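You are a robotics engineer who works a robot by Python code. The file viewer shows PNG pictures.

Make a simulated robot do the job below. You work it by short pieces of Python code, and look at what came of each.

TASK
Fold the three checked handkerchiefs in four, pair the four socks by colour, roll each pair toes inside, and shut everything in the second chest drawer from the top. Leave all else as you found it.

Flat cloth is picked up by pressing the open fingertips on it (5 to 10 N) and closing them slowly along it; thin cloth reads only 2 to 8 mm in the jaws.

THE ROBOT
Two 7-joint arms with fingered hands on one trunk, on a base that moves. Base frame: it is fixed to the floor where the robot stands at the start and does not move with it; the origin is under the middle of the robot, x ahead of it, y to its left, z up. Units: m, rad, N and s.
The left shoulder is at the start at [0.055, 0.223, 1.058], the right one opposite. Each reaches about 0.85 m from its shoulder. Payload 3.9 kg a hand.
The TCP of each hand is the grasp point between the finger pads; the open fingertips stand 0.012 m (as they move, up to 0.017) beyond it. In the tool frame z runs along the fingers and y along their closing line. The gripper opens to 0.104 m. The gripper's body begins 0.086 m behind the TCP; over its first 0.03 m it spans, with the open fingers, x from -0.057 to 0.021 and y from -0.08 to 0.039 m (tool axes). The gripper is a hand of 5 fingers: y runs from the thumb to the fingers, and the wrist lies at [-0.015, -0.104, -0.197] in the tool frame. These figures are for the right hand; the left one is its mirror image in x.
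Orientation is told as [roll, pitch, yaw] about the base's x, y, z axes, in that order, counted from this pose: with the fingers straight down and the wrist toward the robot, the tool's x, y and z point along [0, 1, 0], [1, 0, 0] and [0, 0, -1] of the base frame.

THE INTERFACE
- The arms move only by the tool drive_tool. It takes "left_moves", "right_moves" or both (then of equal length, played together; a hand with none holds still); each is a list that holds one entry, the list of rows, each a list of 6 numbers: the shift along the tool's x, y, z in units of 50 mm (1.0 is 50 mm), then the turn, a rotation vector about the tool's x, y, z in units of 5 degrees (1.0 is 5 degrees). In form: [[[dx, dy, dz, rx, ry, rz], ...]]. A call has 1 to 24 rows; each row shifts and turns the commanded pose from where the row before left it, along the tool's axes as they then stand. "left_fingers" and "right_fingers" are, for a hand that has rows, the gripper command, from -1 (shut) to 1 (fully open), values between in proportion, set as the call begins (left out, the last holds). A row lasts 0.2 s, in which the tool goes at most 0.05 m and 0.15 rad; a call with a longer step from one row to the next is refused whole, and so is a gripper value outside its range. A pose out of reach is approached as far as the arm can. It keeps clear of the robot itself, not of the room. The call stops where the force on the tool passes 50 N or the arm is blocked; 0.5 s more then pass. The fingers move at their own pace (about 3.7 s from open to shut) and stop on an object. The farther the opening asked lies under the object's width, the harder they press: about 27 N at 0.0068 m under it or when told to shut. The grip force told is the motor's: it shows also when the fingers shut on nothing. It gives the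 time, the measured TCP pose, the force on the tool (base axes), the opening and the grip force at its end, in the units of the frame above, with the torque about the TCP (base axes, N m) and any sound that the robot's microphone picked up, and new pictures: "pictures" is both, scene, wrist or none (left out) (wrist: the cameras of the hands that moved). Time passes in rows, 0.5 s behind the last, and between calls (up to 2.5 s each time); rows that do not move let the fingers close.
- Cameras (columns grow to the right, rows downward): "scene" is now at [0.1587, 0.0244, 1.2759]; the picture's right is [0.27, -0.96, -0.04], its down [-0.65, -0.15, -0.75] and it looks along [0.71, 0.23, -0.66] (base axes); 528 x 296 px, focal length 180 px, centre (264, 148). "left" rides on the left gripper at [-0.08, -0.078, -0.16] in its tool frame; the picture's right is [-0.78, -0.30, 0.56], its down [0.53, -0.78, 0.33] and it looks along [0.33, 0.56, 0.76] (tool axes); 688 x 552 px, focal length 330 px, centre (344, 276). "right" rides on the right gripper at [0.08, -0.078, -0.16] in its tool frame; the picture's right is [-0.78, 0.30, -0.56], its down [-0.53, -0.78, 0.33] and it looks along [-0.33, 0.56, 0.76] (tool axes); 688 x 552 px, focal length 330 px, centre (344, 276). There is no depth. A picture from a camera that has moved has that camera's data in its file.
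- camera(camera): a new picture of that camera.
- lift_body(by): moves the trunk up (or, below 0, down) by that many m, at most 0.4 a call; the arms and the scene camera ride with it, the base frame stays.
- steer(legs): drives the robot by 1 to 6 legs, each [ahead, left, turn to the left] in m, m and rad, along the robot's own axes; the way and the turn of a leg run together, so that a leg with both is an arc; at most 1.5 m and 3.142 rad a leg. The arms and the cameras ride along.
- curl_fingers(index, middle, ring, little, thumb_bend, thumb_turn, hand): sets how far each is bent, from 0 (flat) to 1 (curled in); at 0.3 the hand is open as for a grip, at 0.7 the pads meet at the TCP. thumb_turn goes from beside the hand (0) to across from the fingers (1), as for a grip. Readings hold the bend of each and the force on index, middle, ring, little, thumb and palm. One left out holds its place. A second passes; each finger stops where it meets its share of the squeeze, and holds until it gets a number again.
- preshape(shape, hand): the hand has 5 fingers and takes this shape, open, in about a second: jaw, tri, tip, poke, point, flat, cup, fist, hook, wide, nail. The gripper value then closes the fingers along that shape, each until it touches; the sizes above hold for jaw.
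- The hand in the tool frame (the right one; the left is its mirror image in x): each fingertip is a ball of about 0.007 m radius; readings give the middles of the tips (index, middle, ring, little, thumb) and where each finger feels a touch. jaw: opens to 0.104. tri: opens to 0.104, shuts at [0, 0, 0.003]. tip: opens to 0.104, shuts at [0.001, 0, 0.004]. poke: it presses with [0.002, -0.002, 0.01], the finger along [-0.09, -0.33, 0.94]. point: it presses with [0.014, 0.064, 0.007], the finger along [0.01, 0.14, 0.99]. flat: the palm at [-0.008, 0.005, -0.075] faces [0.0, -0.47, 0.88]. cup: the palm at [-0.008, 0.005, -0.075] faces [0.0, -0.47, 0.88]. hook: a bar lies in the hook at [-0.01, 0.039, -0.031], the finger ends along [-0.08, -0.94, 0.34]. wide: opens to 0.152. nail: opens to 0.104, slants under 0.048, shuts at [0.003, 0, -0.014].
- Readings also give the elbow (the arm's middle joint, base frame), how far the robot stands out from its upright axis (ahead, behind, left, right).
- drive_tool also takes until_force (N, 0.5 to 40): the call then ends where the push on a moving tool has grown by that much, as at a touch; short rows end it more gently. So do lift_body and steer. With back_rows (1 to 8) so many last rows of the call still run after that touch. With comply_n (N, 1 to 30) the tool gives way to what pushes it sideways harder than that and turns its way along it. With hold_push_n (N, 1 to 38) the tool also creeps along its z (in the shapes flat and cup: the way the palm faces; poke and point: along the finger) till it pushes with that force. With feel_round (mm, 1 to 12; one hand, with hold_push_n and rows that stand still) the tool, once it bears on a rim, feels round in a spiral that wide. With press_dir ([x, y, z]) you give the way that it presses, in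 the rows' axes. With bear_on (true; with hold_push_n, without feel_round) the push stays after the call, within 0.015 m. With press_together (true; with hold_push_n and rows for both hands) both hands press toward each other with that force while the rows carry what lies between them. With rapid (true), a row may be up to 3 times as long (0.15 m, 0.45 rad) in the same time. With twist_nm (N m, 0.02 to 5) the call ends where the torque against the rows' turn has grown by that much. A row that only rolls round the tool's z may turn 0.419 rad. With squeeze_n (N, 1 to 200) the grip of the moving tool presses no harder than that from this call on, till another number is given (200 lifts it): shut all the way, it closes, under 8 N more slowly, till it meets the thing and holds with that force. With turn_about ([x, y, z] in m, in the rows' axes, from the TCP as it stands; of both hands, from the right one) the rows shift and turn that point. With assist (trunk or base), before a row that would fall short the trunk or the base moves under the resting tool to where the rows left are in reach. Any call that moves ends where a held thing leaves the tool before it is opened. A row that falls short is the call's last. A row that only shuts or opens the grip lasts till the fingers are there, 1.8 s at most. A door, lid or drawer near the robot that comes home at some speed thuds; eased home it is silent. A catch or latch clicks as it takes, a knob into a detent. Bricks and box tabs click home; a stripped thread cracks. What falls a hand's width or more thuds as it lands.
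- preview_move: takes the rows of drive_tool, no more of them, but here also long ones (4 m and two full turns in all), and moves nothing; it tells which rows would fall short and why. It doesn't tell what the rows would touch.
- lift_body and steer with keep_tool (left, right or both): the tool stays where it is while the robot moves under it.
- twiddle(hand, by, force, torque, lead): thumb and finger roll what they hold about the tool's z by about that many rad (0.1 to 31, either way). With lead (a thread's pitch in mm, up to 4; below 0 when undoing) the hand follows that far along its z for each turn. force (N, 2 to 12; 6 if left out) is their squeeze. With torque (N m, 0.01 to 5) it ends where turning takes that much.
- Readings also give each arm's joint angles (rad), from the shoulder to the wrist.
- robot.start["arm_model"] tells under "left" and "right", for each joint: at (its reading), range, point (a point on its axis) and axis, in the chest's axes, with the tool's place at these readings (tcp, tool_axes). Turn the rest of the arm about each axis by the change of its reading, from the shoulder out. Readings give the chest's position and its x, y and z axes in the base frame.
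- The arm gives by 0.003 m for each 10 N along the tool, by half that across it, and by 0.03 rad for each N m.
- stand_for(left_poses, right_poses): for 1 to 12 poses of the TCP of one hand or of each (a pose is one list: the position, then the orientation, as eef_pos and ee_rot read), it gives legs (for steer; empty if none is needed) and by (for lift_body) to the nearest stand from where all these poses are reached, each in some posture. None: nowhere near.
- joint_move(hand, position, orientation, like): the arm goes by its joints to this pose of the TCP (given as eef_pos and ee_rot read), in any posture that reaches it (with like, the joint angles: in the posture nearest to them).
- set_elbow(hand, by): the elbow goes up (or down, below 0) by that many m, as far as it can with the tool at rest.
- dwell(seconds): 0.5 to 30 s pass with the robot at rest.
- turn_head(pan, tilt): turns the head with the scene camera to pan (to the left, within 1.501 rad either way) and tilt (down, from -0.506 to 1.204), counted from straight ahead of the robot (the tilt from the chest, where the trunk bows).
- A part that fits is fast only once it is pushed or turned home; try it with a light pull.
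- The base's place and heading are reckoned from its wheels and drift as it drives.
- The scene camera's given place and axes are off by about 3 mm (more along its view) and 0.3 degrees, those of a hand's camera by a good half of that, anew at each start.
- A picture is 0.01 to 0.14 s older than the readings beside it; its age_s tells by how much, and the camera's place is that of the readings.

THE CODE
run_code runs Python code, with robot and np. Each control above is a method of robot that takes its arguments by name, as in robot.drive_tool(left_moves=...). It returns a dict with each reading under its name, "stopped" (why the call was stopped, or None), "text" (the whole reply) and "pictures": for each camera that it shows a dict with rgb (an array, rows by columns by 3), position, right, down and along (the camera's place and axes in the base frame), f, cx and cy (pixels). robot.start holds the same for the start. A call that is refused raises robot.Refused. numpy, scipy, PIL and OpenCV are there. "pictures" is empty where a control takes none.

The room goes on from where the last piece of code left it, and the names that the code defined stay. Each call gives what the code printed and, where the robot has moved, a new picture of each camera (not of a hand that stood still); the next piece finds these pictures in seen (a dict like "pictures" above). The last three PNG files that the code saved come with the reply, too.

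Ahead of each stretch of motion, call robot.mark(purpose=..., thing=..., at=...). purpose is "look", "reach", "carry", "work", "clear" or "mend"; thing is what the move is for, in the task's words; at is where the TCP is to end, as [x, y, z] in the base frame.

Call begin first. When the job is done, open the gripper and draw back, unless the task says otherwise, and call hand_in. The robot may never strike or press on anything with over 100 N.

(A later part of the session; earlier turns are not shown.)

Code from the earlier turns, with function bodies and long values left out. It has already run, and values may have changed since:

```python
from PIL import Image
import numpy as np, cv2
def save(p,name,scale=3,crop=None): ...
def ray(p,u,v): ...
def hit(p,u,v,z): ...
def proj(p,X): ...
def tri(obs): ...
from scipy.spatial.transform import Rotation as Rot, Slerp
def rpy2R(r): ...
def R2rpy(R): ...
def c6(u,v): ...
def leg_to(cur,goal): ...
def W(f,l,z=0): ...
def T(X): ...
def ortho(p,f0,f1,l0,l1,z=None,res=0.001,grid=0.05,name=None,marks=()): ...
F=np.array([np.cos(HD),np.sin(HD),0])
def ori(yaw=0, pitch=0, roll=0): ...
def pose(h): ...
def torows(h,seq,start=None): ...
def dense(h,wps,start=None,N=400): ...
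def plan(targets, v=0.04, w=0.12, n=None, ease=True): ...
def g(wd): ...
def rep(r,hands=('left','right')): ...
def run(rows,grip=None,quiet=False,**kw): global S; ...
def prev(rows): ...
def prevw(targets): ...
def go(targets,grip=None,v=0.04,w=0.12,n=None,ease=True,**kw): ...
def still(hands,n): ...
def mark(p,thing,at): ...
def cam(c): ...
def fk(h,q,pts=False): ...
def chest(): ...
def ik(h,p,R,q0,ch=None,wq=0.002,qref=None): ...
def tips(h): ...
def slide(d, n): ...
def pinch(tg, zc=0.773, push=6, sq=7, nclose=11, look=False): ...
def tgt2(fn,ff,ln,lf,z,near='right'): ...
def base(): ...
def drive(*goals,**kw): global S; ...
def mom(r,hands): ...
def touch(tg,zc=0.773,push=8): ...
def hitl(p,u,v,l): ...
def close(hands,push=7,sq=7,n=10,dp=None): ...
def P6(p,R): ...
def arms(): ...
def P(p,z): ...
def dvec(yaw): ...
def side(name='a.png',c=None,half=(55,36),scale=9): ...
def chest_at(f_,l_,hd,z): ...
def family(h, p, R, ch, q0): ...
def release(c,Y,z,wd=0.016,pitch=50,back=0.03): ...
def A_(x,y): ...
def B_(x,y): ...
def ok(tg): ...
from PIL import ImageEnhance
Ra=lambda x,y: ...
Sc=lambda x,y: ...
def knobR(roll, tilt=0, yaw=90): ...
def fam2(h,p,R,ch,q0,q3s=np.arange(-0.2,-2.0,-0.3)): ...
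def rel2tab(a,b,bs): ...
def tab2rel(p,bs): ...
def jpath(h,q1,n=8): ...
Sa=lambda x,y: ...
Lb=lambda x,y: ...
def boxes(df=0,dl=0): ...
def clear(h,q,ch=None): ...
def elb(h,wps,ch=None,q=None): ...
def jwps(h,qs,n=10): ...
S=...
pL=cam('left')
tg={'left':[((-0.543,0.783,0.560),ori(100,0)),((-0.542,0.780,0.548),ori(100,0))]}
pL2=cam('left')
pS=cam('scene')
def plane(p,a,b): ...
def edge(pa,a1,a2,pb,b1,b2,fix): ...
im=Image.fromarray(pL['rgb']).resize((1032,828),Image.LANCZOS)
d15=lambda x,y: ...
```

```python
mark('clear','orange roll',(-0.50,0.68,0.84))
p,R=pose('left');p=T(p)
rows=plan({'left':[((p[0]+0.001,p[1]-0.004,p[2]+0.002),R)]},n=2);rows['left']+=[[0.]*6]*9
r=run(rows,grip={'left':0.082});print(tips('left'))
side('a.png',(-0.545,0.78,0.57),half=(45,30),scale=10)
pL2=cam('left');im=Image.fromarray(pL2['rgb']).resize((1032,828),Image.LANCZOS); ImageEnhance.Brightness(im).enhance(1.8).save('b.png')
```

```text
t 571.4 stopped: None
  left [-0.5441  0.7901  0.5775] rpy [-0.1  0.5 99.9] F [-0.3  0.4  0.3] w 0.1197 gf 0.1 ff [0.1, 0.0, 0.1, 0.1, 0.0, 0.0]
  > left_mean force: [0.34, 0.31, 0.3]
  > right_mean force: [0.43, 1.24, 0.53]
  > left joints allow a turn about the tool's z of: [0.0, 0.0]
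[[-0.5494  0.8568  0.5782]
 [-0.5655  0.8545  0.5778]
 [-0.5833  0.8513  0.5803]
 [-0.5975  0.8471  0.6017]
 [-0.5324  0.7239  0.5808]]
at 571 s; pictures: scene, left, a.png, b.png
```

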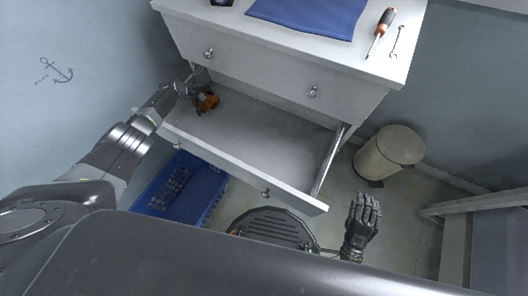

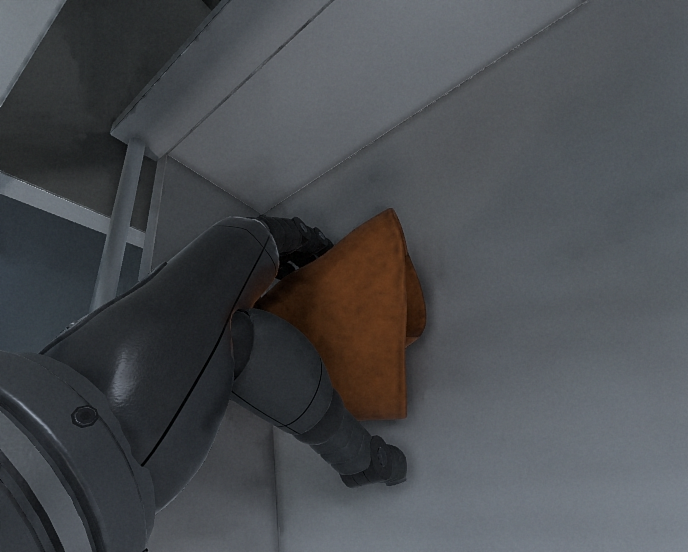

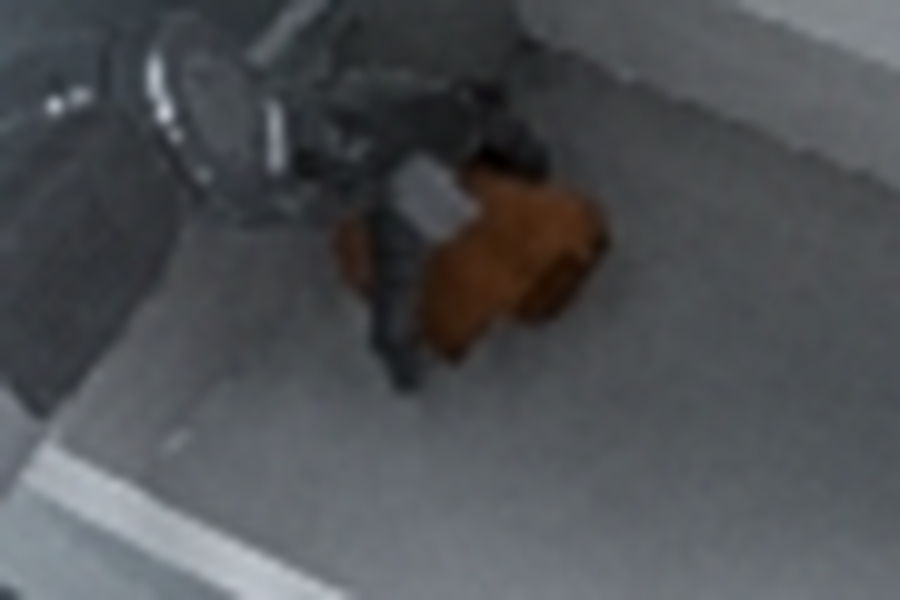

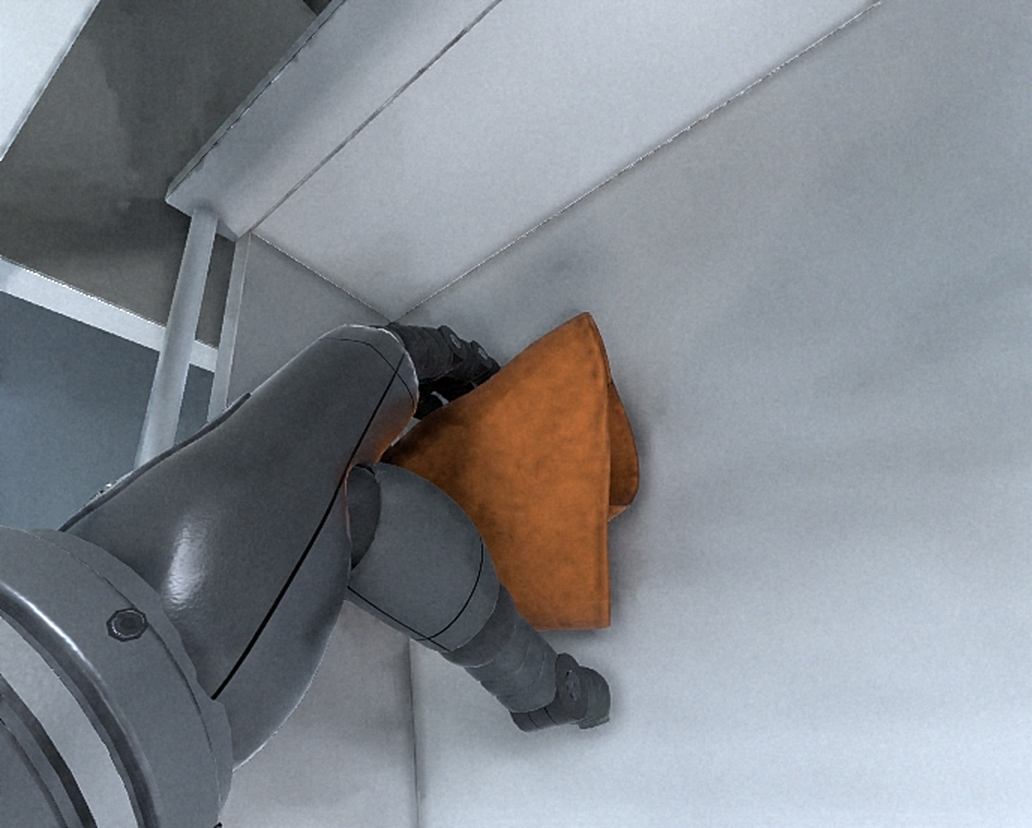

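```python
bs0=np.array(base())
def jdev(h,q0,q1,show=False):
    c,C=chest();P_=np.array([T(C@fk(h,q0+(q1-q0)*t)[0]+c) for t in np.linspace(0,1,21)])
    a,b=P_[0],P_[-1];t=np.clip((P_-a)@(b-a)/((b-a)@(b-a)),0,1)
    dev=np.linalg.norm(P_-(a+t[:,None]*(b-a)),axis=1).max()
    if show: print(P_[::2].round(2))
    return round(dev,3),round(min(a[2],b[2])-P_[:,2].min(),3),min(clear(h,q0+(q1-q0)*t) for t in np.linspace(0,1,11))
q0=np.array(S['right_joint angles'])
pt=rel2tab(0.50,-0.28,bs0);Rt=ori(bs0[2]+70,8)
qT,ep,er=ik('right',W(pt[0],pt[1],0.88),Rt,np.array([1.2,0.9,-1.0,1.6,1.7,-1.1,-0.3]));print(pt,qT,ep,er)
print('direct',jdev('right',q0,qT))
for a,b,z,yw,pch in [(0.46,-0.24,0.72,20,45),(0.48,-0.22,0.74,30,35),(0.48,-0.24,0.76,40,35),(0.46,-0.28,0.76,30,40)]:
    pm=rel2tab(a,b,bs0);P_,Rs_=dense('right',[((pm[0],pm[1],z),ori(bs0[2]+yw,pch))]);q=q0.copy()
    R0_,R1_=Rs_[0],Rs_[-1]
    for t in np.linspace(0,1,12)[1:]:
        q,ep,er=ik('right',P_[0]+(P_[-1]-P_[0])*t,Slerp([0,1],Rot.from_matrix([R0_,R1_]))(t).as_matrix(),q)
    print(pm.round(2),z,yw,pch,'q',q.round(2),round(ep,3),jdev('right',q,qT))
```

```text
[0.1621 0.8781] [ 1.1314  1.0982 -0.8718  1.6215  1.9076 -1.2215 -0.8595] 9.761838850353145e-06 0.00010150654023702814
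direct (np.float64(0.276), np.float64(0.055), (0.006, 'hand', 'top'))
[0.14 0.83] 0.72 20 45 q [ 0.58  1.19 -1.35  1.96 -1.28 -0.7   2.31] 0.0 (np.float64(0.183), np.float64(0.0), (0.006, 'hand', 'top'))
[0.11 0.84] 0.74 30 35 q [ 0.81  1.22 -1.39  1.98 -0.92 -0.35  2.05] 0.0 (np.float64(0.149), np.float64(0.0), (0.006, 'hand', 'top'))
[0.13 0.85] 0.76 40 35 q [ 1.3   1.29 -1.87  1.91 -1.76 -0.28  2.97] 0.0 (np.float64(0.186), np.float64(0.0), (0.006, 'hand', 'top'))
[0.17 0.84] 0.76 30 40 q [ 0.67  1.39 -1.29  1.97 -1.6  -0.4   2.74] 0.0 (np.float64(0.198), np.float64(0.0), (0.006, 'hand', 'top'))
at 571 s; pictures: none, as the robot has not moved
```

```python
p,R=pose('left');p=T(p)
pl1=rel2tab(0.42,0.14,bs0)
tg={'left':[((p[0],p[1]-0.003,0.635),ori(100,0)),((-0.525,0.735,0.70),ori(96,-2)),((-0.44,0.70,0.82),ori(70,0)),((pl1[0],pl1[1],0.87),ori(bs0[2]-86,0))]}
elb('left',tg['left'])
if ok(tg):
    mark('clear','orange roll',(pl1[0],pl1[1],0.87))
    go(tg,v=0.04,w=0.14);arms()
    r=robot.preshape(shape='jaw',hand='left');S=dict(r)
    pS=side('a.png',(-0.545,0.78,0.57),half=(45,30),scale=10)
else: print(prevw(tg)['text'])
```

```text
left [-0.544  0.787  0.635] err 0.000 0.00 elbow [-0.436  0.404  0.895] q [ 0.8   0.72 -0.63  0.96  1.03 -0.76 -0.19] (0.034, 'hand', 'left')
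  left [-0.525  0.735  0.7  ] err 0.000 0.00 elbow [-0.473  0.34   0.924] q [ 0.68  0.95 -0.59  1.37  1.08 -0.92 -0.04] (0.068, 'hand', 'k1l')
  left [-0.44  0.7   0.82] err 0.000 0.00 elbow [-0.497  0.308  0.971] q [ 0.71  1.13 -0.51  1.75  1.41 -1.12 -0.29] (0.076, 'hand', 'k1l')
  left [-0.217  0.681  0.87 ] err 0.000 0.00 elbow [-0.458  0.42   0.941] q [ 0.99  0.79 -0.7   1.97  1.58 -1.48 -0.55] (0.101, 'hand', 'top')
t 574.8 stopped: None
  left [-0.2167  0.6817  0.8702] rpy [ 0.1  0.4 20.9] F [-0.2  0.4  0.1] w 0.1197 gf 0.0 ff [0.0, 0.0, 0.1, 0.0, 0.0, 0.1]
  > left joints allow a turn about the tool's z of: [2.793, -2.967]
  left elbow [-0.4571  0.4221  0.94  ] q [0.991, 0.785, -0.696, 1.974, 1.567, -1.491, -0.538]
  right elbow [0.4359 0.4742 0.826 ] q [0.072, 0.724, -1.436, 1.47, -1.874, -1.89, 2.267]
  chest [0.0361 0.3255 1.0883] pitch 0.125 travel [-0.205, 0.187] [0.48, 0.41, 0.52, 0.5]
at 576 s; pictures: scene, left, a.png
```

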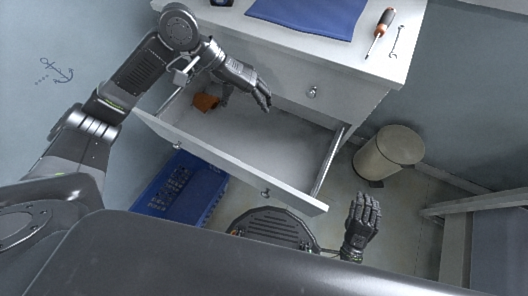

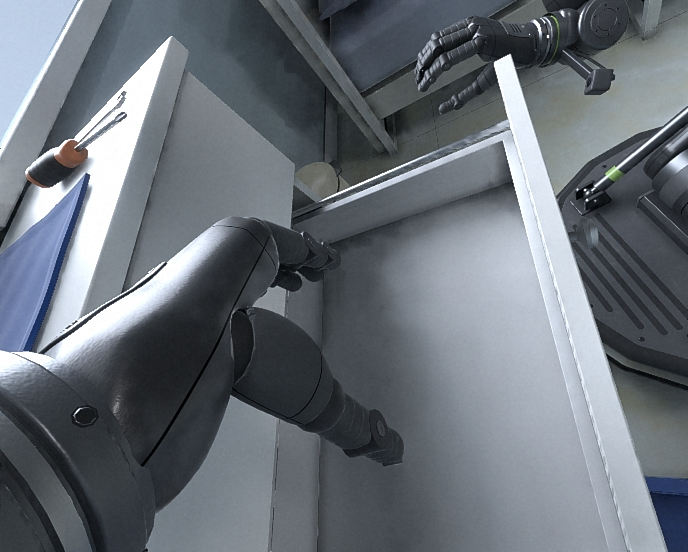

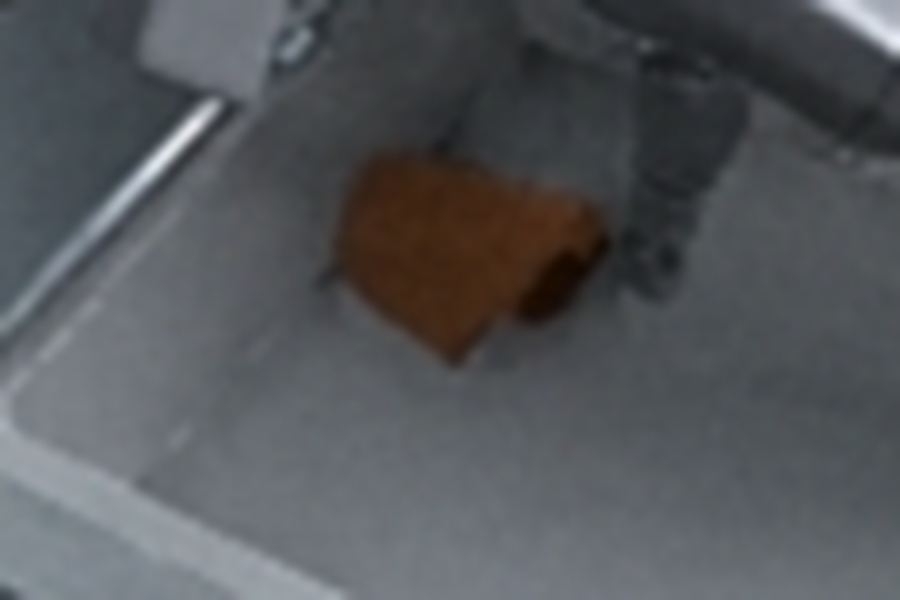

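```python
mark('reach','green roll and blue handkerchief',(1.122,0.29,0.87))
r=drive((0.075,0.18,100),(0.15,0.15,50))
bs0=np.array(base())
pm=rel2tab(0.48,-0.22,bs0)
tg={'right':[((pm[0],pm[1],0.76),ori(bs0[2]+30,35))]}
print(ok(tg))
if ok(tg):
    go(tg,grip={'right':0.104},v=0.045,w=0.145);arms()
    q0=np.array(S['right_joint angles'])
    pt=rel2tab(0.62,-0.06,bs0);Rt=ori(bs0[2]+76,3)
    qT,ep,er=ik('right',W(pt[0],pt[1],0.87),Rt,np.array([1.4,0.6,-1.1,1.2,1.7,-1.1,-0.5]));print(pt,qT,ep,er)
    print(jdev('right',q0,qT,True))
```

```text
base [ 0.1541  0.1434 52.0819] None [0.48, 0.41, 0.52, 0.5]
True
t 582.3 stopped: None
  right [0.6229 0.3879 0.7604] rpy [ -0.  -35.1  82. ] F [-0.3  0.   0.4] w 0.0955 gf 0.0 ff [0.0, 0.0, 0.0, 0.0, 0.0, 0.0]
  > right joints allow a turn about the tool's z of: [2.618, -0.175]
  left elbow [-0.0524  0.608   0.94  ] q [0.99, 0.784, -0.696, 1.969, 1.571, -1.491, -0.548]
  right elbow [ 0.6435 -0.0843  0.99  ] q [0.733, 1.257, -1.253, 2.037, -0.768, -0.316, 1.906]
  chest [0.1575 0.1515 1.0887] pitch 0.125 travel [-0.205, 0.187] [0.55, 0.41, 0.52, 0.6]
[0.5825 0.5957] [ 1.4565  0.393  -1.1588  1.071   1.6912 -1.2138 -0.7703] 1.0940138892148517e-05 7.703935615928177e-05
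[[0.62 0.39 0.76]
 [0.67 0.42 0.76]
 [0.71 0.44 0.76]
 [0.74 0.46 0.76]
 [0.76 0.47 0.76]
 [0.76 0.49 0.76]
 [0.74 0.51 0.76]
 [0.72 0.53 0.77]
 [0.68 0.55 0.79]
 [0.63 0.58 0.83]
 [0.58 0.6  0.87]]
(np.float64(0.158), np.float64(0.004), (0.483, 'hand', 'front'))
at 582 s; pictures: scene, right, left
```

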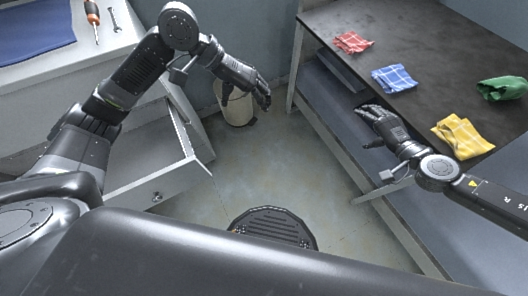

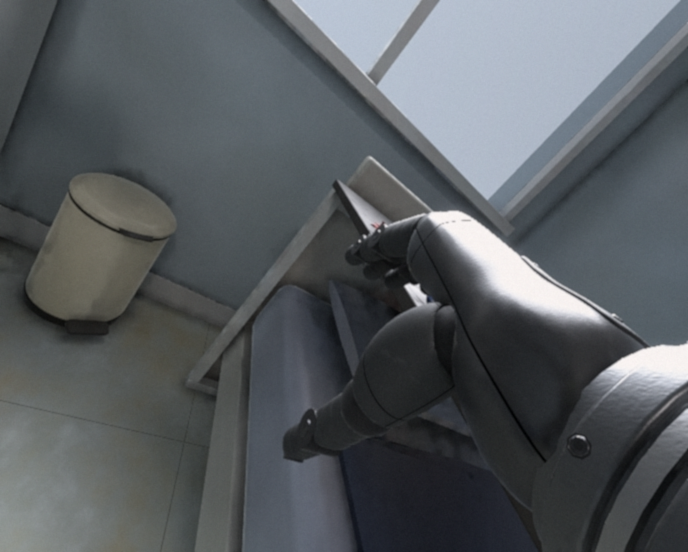

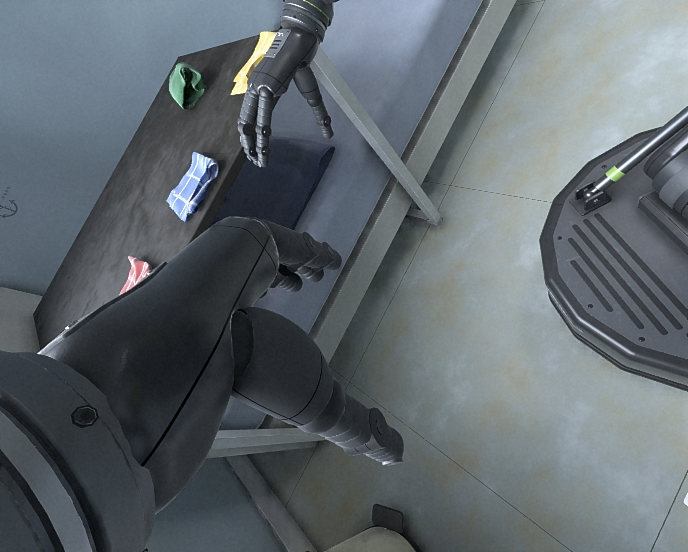

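```python
def sim(h,wps,step=0.03,show=3):
    P_,Rs_=dense(h,wps);q=np.array(S[h+'_joint angles']);c,C=chest();k=0
    for i in range(len(P_)-1):
        n=int(max(np.linalg.norm(P_[i+1]-P_[i])/step,Rot.from_matrix(Rs_[i].T@Rs_[i+1]).magnitude()/0.08))+1
        for t in np.linspace(0,1,n+1)[1:]:
            q,ep,er=ik(h,P_[i]+(P_[i+1]-P_[i])*t,Slerp([0,1],Rot.from_matrix([Rs_[i],Rs_[i+1]]))(t).as_matrix(),q);k+=1
            if k%show==0 or t==1: print('  ',T(P_[i]+(P_[i+1]-P_[i])*t).round(2),'e %.3f'%ep,'elbow',T(C@fk(h,q,True)[2][3]+c).round(2),q.round(2),clear(h,q))
    return q
pm=rel2tab(0.53,-0.19,bs0)
wp=[((pm[0],pm[1],0.83),ori(bs0[2]+18,8)),((pt[0],pt[1],0.87),Rt)]
q=sim('right',wp);print(ok({'right':wp}))
```

```text
[0.63 0.41 0.79] e 0.000 elbow [ 0.67 -0.04  1.03] [ 1.29  1.2  -1.65  2.1   0.13 -0.52  1.3 ] (0.488, 'cam', 'front')
   [0.63 0.44 0.82] e 0.000 elbow [0.68 0.01 1.06] [ 1.56  1.06 -1.72  2.05  0.66 -0.78  1.05] (0.483, 'cam', 'front')
   [0.63 0.44 0.83] e 0.000 elbow [0.68 0.03 1.07] [ 1.62  1.01 -1.72  2.01  0.79 -0.86  1.  ] (0.484, 'cam', 'front')
   [0.62 0.47 0.84] e 0.000 elbow [0.69 0.05 1.07] [ 1.66  0.95 -1.74  1.92  0.96 -0.76  0.77] (0.488, 'cam', 'front')
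   [0.61 0.5  0.85] e 0.000 elbow [0.68 0.08 1.08] [ 1.7   0.85 -1.74  1.75  1.31 -0.68  0.33] (0.498, 'cam', 'front')
   [0.6  0.54 0.85] e 0.000 elbow [0.68 0.12 1.07] [ 1.66  0.72 -1.65  1.55  1.65 -0.74 -0.16] (0.5, 'hand', 'front')
   [0.59 0.57 0.86] e 0.000 elbow [0.66 0.17 1.06] [ 1.62  0.56 -1.54  1.29  1.87 -0.91 -0.58] (0.489, 'hand', 'front')
   [0.58 0.6  0.87] e 0.000 elbow [0.64 0.21 1.06] [ 1.61  0.43 -1.49  1.07  1.97 -1.06 -0.82] (0.483, 'hand', 'front')
True
at 584 s; pictures: scene
```

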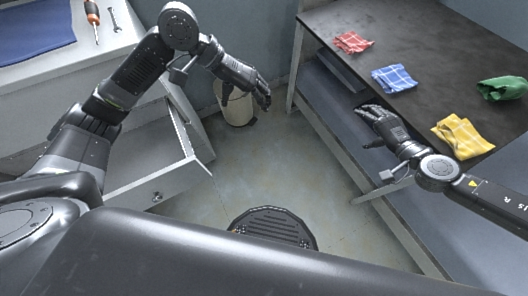

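```python
go({'right':wp},v=0.04,w=0.13);arms()
pS=cam('scene')
ortho(pS,0.70,1.45,0.05,1.10,z=0.76,res=0.001,name='c.png')
```

```text
t 590.2 stopped: None
  right [0.5816 0.5957 0.8699] rpy [  0.   -3.1 128.2] F [-0.2  0.2  0.1] w 0.0955 gf 0.0 ff [0.0, 0.0, 0.0, 0.0, 0.0, 0.1]
  > right joints allow a turn about the tool's z of: [3.142, -0.698]
  left elbow [-0.0526  0.609   0.94  ] q [0.99, 0.787, -0.695, 1.974, 1.571, -1.491, -0.545]
  right elbow [0.6407 0.2103 1.075 ] q [1.667, 0.443, -1.588, 1.094, 2.058, -1.009, -0.833]
  chest [0.1576 0.1534 1.0884] pitch 0.127 travel [-0.205, 0.187] [0.68, 0.41, 0.53, 0.41]
at 590 s; pictures: scene, right, c.png
```

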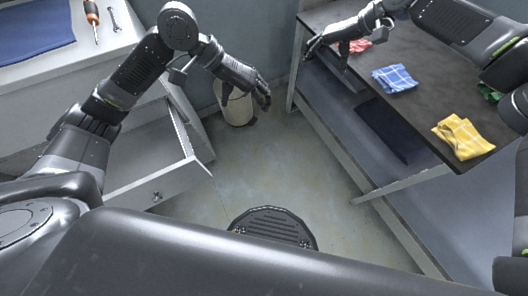

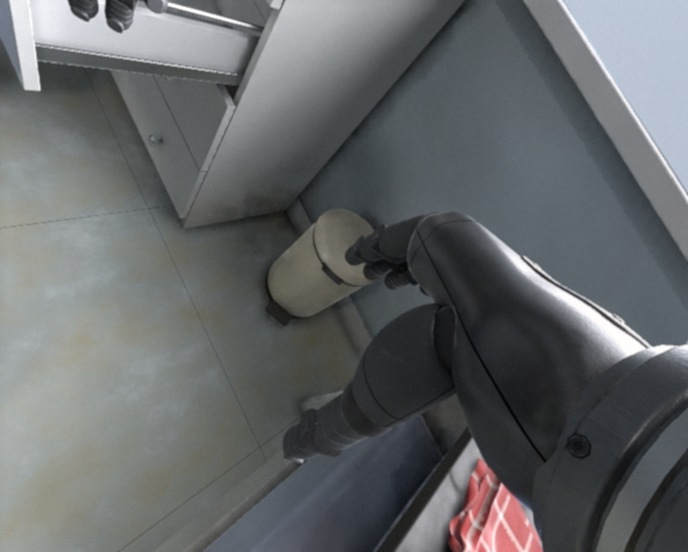

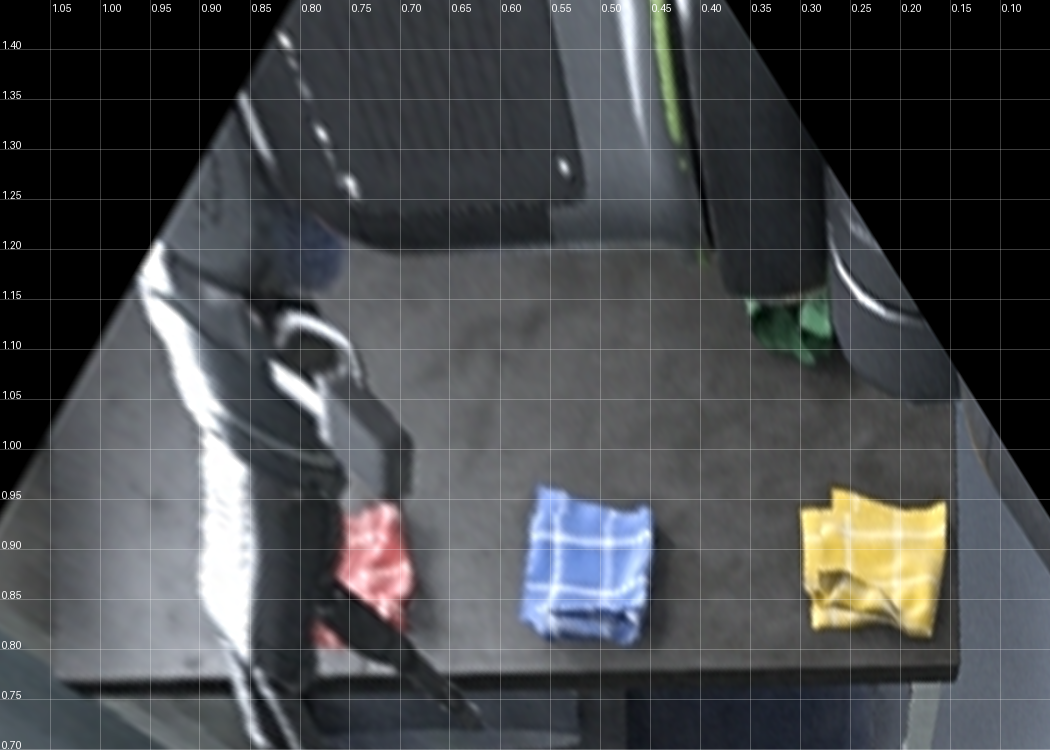

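```python
r=robot.turn_head(pan=0.0,tilt=0.72);S=dict(r)
r=drive((0.48,0.33,1));rep(r,['left','right']);arms()
pS=cam('scene');pR=cam('right');pL=cam('left')
ortho(pS,0.75,1.25,0.10,0.85,z=0.763,res=0.0007,name='c.png')
ortho(pR,1.02,1.24,0.18,0.42,z=0.79,res=0.0003,name='a.png')
ortho(pL,0.76,1.00,0.36,0.62,z=0.764,res=0.0003,name='b.png')
```

```text
base [0.4793 0.3303 2.9794] None [0.68, 0.41, 0.53, 0.41]
t 597.0 stopped: None
  left [0.891  0.496  0.8696] rpy [  0.    0.3 -83. ] F [0.6 0.3 0.1] w 0.1025 gf 0.0 ff [0.1, 0.0, 0.0, 0.0, 0.0, 0.0]
  right [1.0989 0.3021 0.87  ] rpy [-0.  -3.1 79.1] F [-0.1  0.5  0.2] w 0.0955 gf 0.0 ff [0.0, 0.0, 0.0, 0.1, 0.0, 0.0]
  left elbow [0.6932 0.79   0.94  ] q [0.99, 0.787, -0.695, 1.976, 1.571, -1.491, -0.545]
  right elbow [0.8466 0.0048 1.075 ] q [1.667, 0.445, -1.588, 1.096, 2.058, -1.009, -0.831]
  chest [0.4873 0.3331 1.0885] pitch 0.127 travel [-0.205, 0.186] [0.68, 0.41, 0.53, 0.41]
at 597 s; pictures: scene, right, left, c.png, a.png, b.png
```

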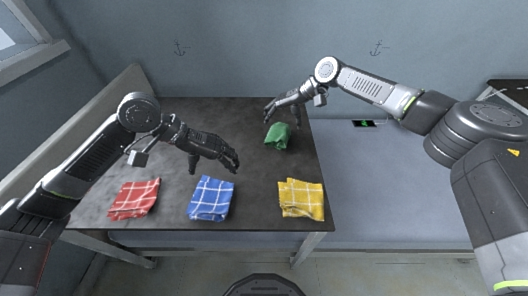

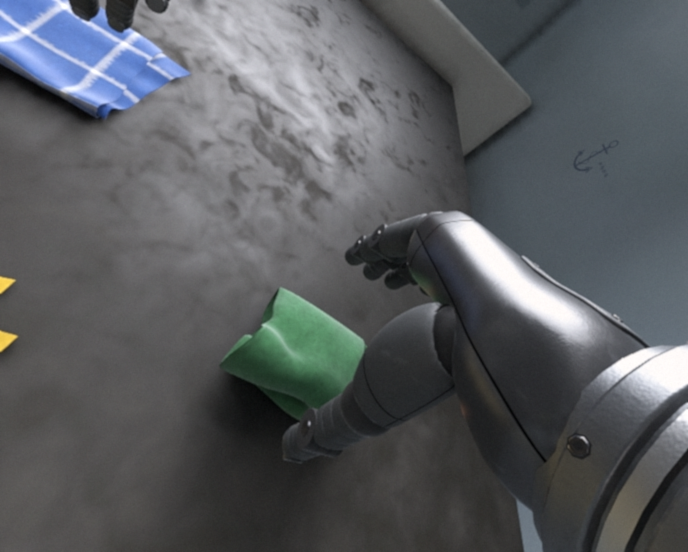

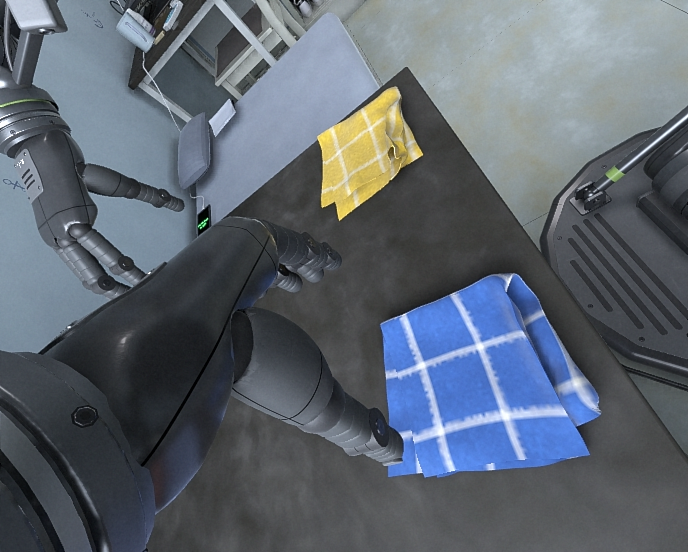

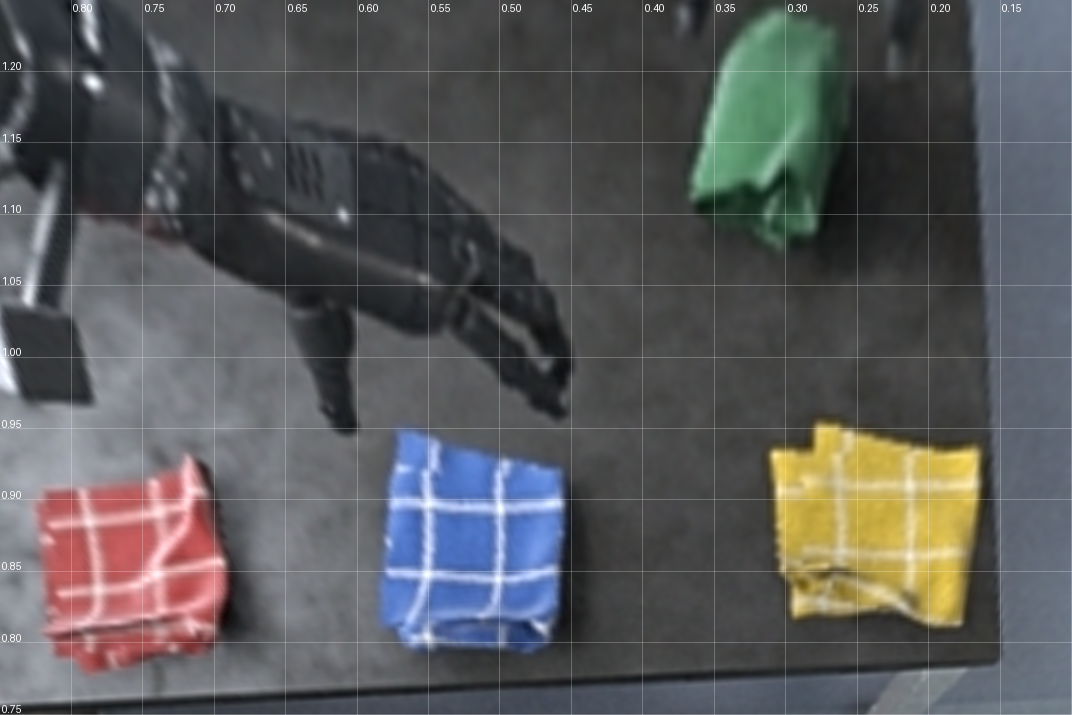

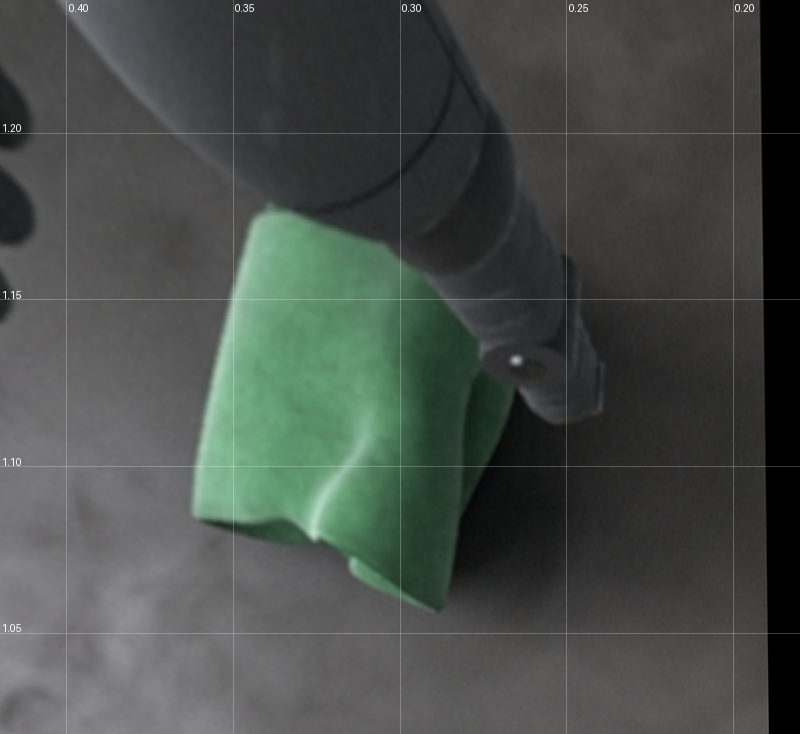

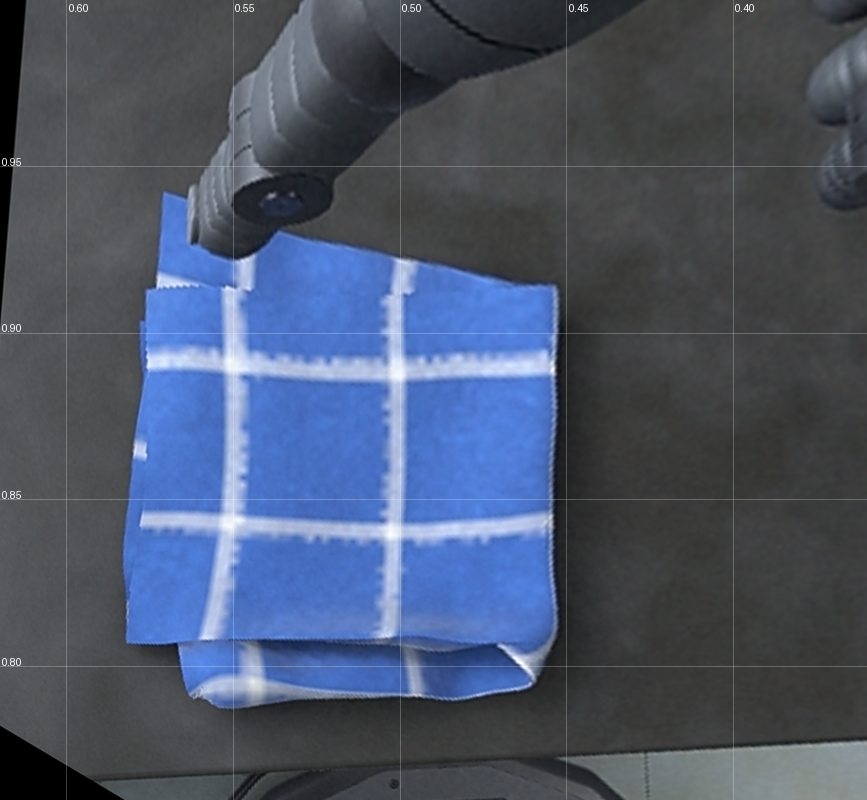

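```python
cl=np.array([0.853,0.467]);cr=np.array([1.114,0.313])
tg={'left':[((0.862,0.474,0.815),ori(-88,0)),(P(cl,0.781),ori(-89,-1))],'right':[(P(cr,0.83),ori(78,0)),(P(cr,0.781),ori(78,0))]}
elb('left',tg['left']);elb('right',tg['right'])
if ok(tg):
    mark('reach','green roll and blue handkerchief',(cl[0],cl[1],0.773))
    go(tg,grip={'left':0.032,'right':0.104},v=0.016);arms()
    touch({'left':(cl,ori(-89,-1)),'right':(cr,ori(78,0))},zc=0.7725,push=5)
    print(tips('left'),tips('right'))
```

```text
left [0.862 0.474 0.815] err 0.000 0.00 elbow [0.676 0.787 0.914] q [ 0.86  0.78 -0.76  2.03  1.5  -1.41 -0.62] (0.502, 'elbow', 'top')
  left [0.853 0.467 0.781] err 0.000 0.00 elbow [0.667 0.783 0.902] q [ 0.81  0.77 -0.8   2.03  1.43 -1.36 -0.65] (0.495, 'elbow', 'top')
  right [1.114 0.313 0.83 ] err 0.000 0.00 elbow [0.856 0.04  1.059] q [ 1.62  0.34 -1.62  0.94  2.04 -1.   -0.87] (0.909, 'elbow', 'front')
  right [1.114 0.313 0.781] err 0.000 0.00 elbow [0.855 0.048 1.032] q [ 1.54  0.31 -1.62  0.88  2.03 -0.95 -0.94] (0.895, 'elbow', 'front')
t 602.3 stopped: None
  left [0.8522 0.4665 0.7809] rpy [  0.    1.1 -89.2] F [0.6 0.2 0.1] w 0.033 gf 0.1 ff [0.0, 0.0, 0.0, 0.1, 0.0, 0.1]
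  right [1.1144 0.3128 0.7807] rpy [-0.1  0.1 77.9] F [0.1 0.3 0.2] w 0.0955 gf 0.0 ff [0.0, 0.1, 0.1, 0.1, 0.0, 0.0]
  > left joints allow a turn about the tool's z of: [2.967, -1.745]
  > right joints allow a turn about the tool's z of: [0.524, -0.349]
  left elbow [0.6672 0.7826 0.901 ] q [0.806, 0.766, -0.801, 2.035, 1.424, -1.37, -0.648]
  right elbow [0.8544 0.0462 1.033 ] q [1.538, 0.316, -1.62, 0.894, 2.021, -0.949, -0.927]
  chest [0.4874 0.3333 1.0882] pitch 0.127 travel [-0.205, 0.186] [0.7, 0.41, 0.52, 0.37]
t 603.7 stopped: None
  left [0.8535 0.4674 0.7721] rpy [  0.1   1.1 -88.6] F [1.5 0.3 8.1] w 0.033 gf 0.0 ff [5.0, 0.1, 0.1, 0.0, 0.1, 0.0]
  right [1.1143 0.3131 0.7708] rpy [ 0.1 -0.7 77.8] F [-0.8 -1.1  4.3] w 0.095 gf 0.1 ff [0.0, 4.3, 0.0, 0.1, 0.1, 0.0]
  > left_mean force: [0.19, -0.5, 7.47]
  > left_touch: [[-0.0102, 0.0242, 0.0128], -, -, -, -]
  > right_mean force: [-0.65, 0.79, 4.31]
  > right_touch: [-, [-0.0099, 0.0609, 0.0102], -, -, -]
  > left joints allow a turn about the tool's z of: [2.967, -1.745]
  > right joints allow a turn about the tool's z of: [0.524, -0.349]
  left Fz 8.1 M tool [-0.06 -0.13 -0.01] tip z [0.7678 0.7691 0.7712 0.7839 0.7696]
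  right Fz 4.3 M tool [-0.17 -0.1   0.01] tip z [0.7687 0.7666 0.7716 0.7903 0.7689]
[[0.8488 0.4446 0.7678]
 [0.8654 0.4447 0.7691]
 [0.8809 0.4444 0.7712]
 [0.8962 0.4418 0.7839]
 [0.8527 0.4918 0.7696]] [[1.1207 0.372  0.7687]
 [1.1371 0.3674 0.7666]
 [1.1538 0.3654 0.7716]
 [1.1671 0.3596 0.7903]
 [1.1025 0.2555 0.7689]]
at 604 s; pictures: scene, right, left
```

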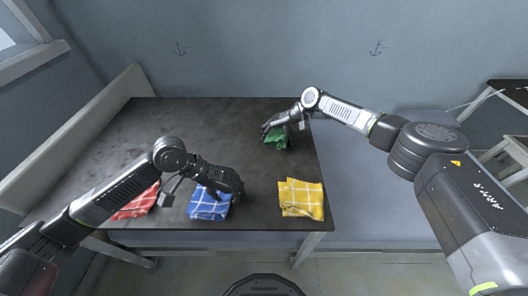

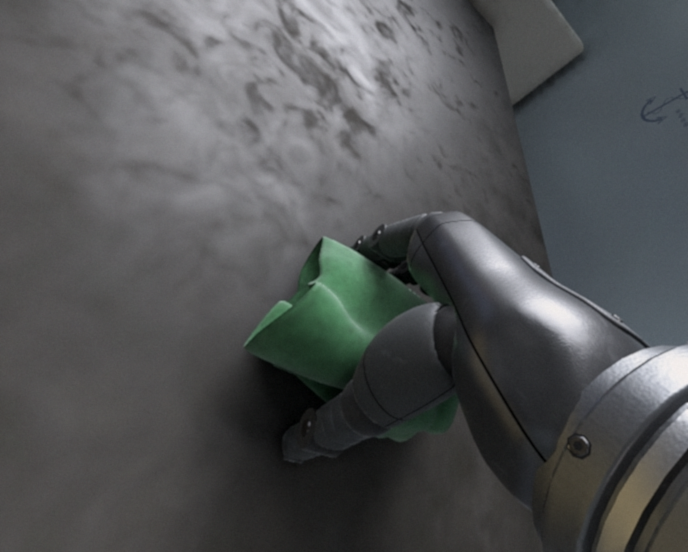

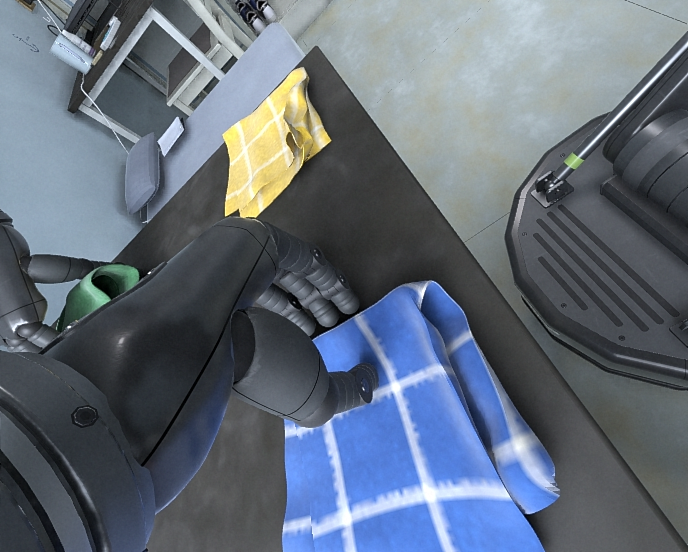

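```python
r=run(still(['left','right'],14),grip={'left':0,'right':0.017},hold_push_n=5,squeeze_n=7)
print(tips('left')[[0,1,4]],tips('right')[[0,1,4]])
mark('carry','green roll and blue handkerchief',(0.853,0.49,0.80))
tg={'left':[((0.853,0.469,0.785),ori(-89,0)),((0.853,0.478,0.803),ori(-89,0))],'right':[((1.113,0.313,0.785),ori(78,0)),((1.108,0.312,0.803),ori(78,0))]}
go(tg,v=0.01)
side('a.png',(1.11,0.31,0.80),half=(40,28),scale=10)
side('b.png',(0.86,0.5,0.78),half=(50,34),scale=9)
```

```text
t 611.1 stopped: None
  left [0.8534 0.4673 0.7733] rpy [  0.1   0.9 -88.7] F [0.4 0.2 4.9] w 0.0 gf 6.6 ff [0.0, 0.1, 0.1, 0.0, 0.0, 0.0]
  right [1.1141 0.3147 0.7723] rpy [ 0.2 -0.4 77.9] F [-0.6  0.3  4.9] w 0.015 gf 0.4 ff [3.4, 0.9, 0.0, 0.1, 0.0, 0.1]
  > left_mean force: [0.01, -0.37, 5.08]
  > right_mean force: [0.91, -0.04, 4.87]
  > right_touch: [[0.0101, 0.0132, 0.0118], [-0.0065, 0.0108, 0.0123], -, -, -]
  > left joints allow a turn about the tool's z of: [2.967, -1.745]
  > right joints allow a turn about the tool's z of: [0.524, -0.349]
[[0.8465 0.4633 0.7682]
 [0.8649 0.4632 0.7679]
 [0.8539 0.4772 0.7694]] [[1.1111 0.3277 0.7687]
 [1.128  0.3244 0.7689]
 [1.1112 0.2979 0.7705]]
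t 612.7 stopped: None
  left [0.8525 0.4782 0.8014] rpy [  0.    0.2 -89.2] F [0.4 0.4 0.1] w 0.0 gf 7.5 ff [0.1, 0.1, 0.1, 0.0, 0.0, 0.0]
  right [1.1073 0.3105 0.8001] rpy [ 0.1  0.2 78.4] F [-0.   0.2 -0.3] w 0.0145 gf 0.5 ff [0.1, 0.0, 0.0, 0.1, 0.0, 0.0]
  > left joints allow a turn about the tool's z of: [2.967, -1.745]
  > right joints allow a turn about the tool's z of: [2.793, -0.349]
at 613 s; pictures: scene, right, left, a.png, b.png
```

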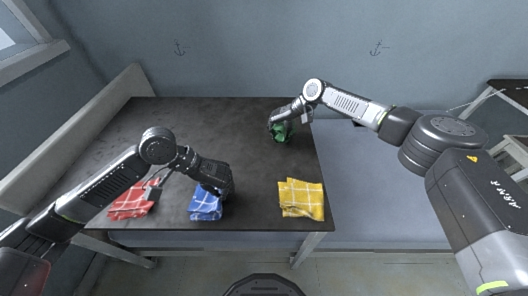

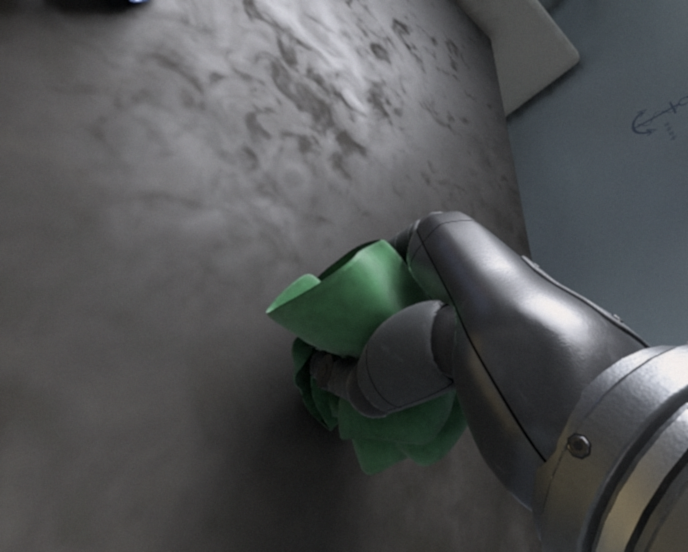

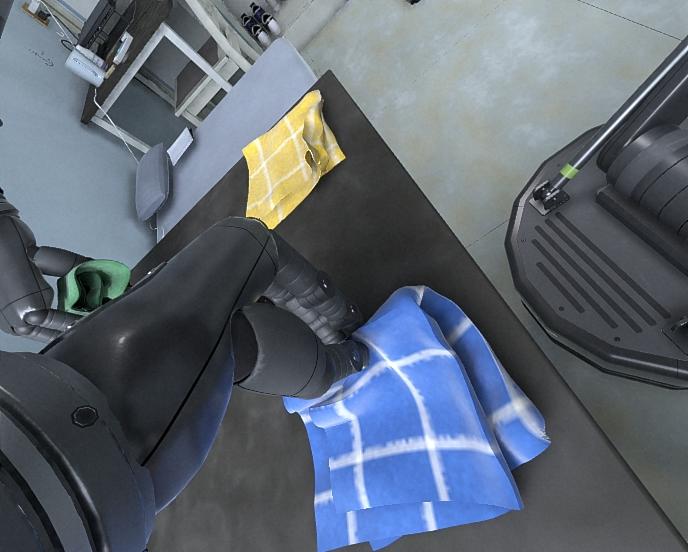

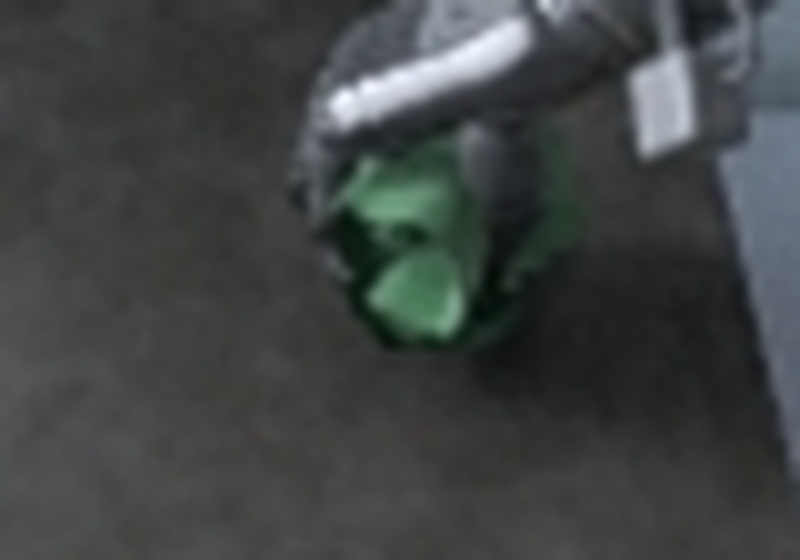

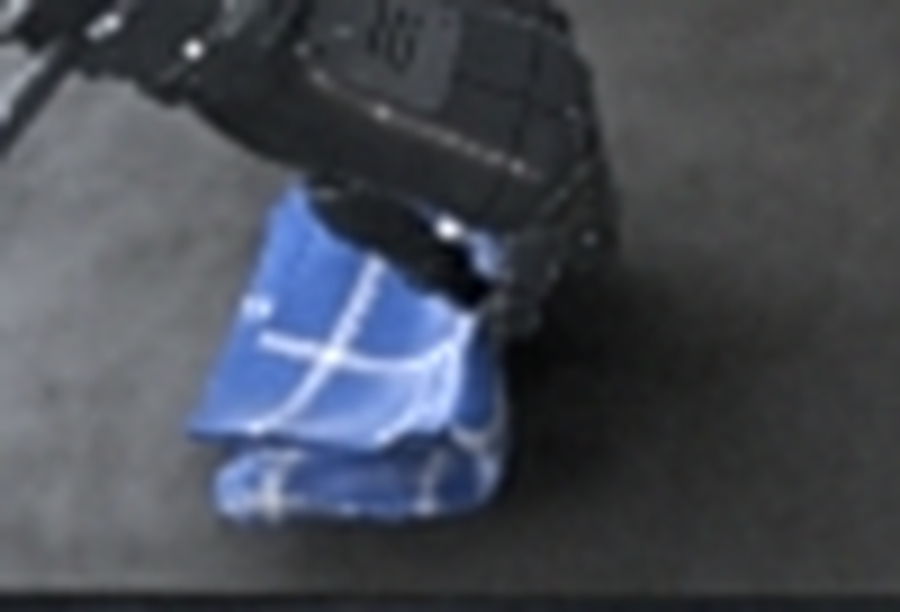

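```python
tg={'left':[((0.86,0.505,0.85),ori(-88,0)),((0.875,0.525,0.905),ori(-86,0))],'right':[((1.085,0.29,0.84),ori(72,0)),((1.03,0.22,0.875),ori(58,0))]}
if ok(tg):
    go(tg,v=0.018);arms()
    side('b.png',(0.87,0.52,0.84),half=(50,40),scale=8)
    side('a.png',(1.03,0.22,0.87),half=(40,28),scale=10)
```

```text
t 617.1 stopped: None
  left [0.8759 0.5248 0.9042] rpy [ -0.3  -0.2 -86.1] F [0.3 0.4 0.2] w 0.0 gf 7.5 ff [0.0, 0.1, 0.0, 0.0, 0.1, 0.0]
  right [1.0292 0.2201 0.8745] rpy [-0.2  0.2 57.7] F [-0.1  0.3 -0.1] w 0.0145 gf 0.6 ff [0.0, 0.0, 0.0, 0.0, 0.0, 0.1]
  > left joints allow a turn about the tool's z of: [2.793, -3.142]
  > right joints allow a turn about the tool's z of: [3.142, -2.618]
  left elbow [0.6833 0.8084 0.959 ] q [1.026, 0.864, -0.628, 1.99, 1.714, -1.56, -0.595]
  right elbow [ 0.7848 -0.101   1.112 ] q [1.834, 0.819, -1.796, 1.695, 1.723, -0.796, -0.129]
  chest [0.487  0.3328 1.0883] pitch 0.127 travel [-0.205, 0.186] [0.61, 0.41, 0.54, 0.52]
at 617 s; pictures: scene, right, left, b.png, a.png
```

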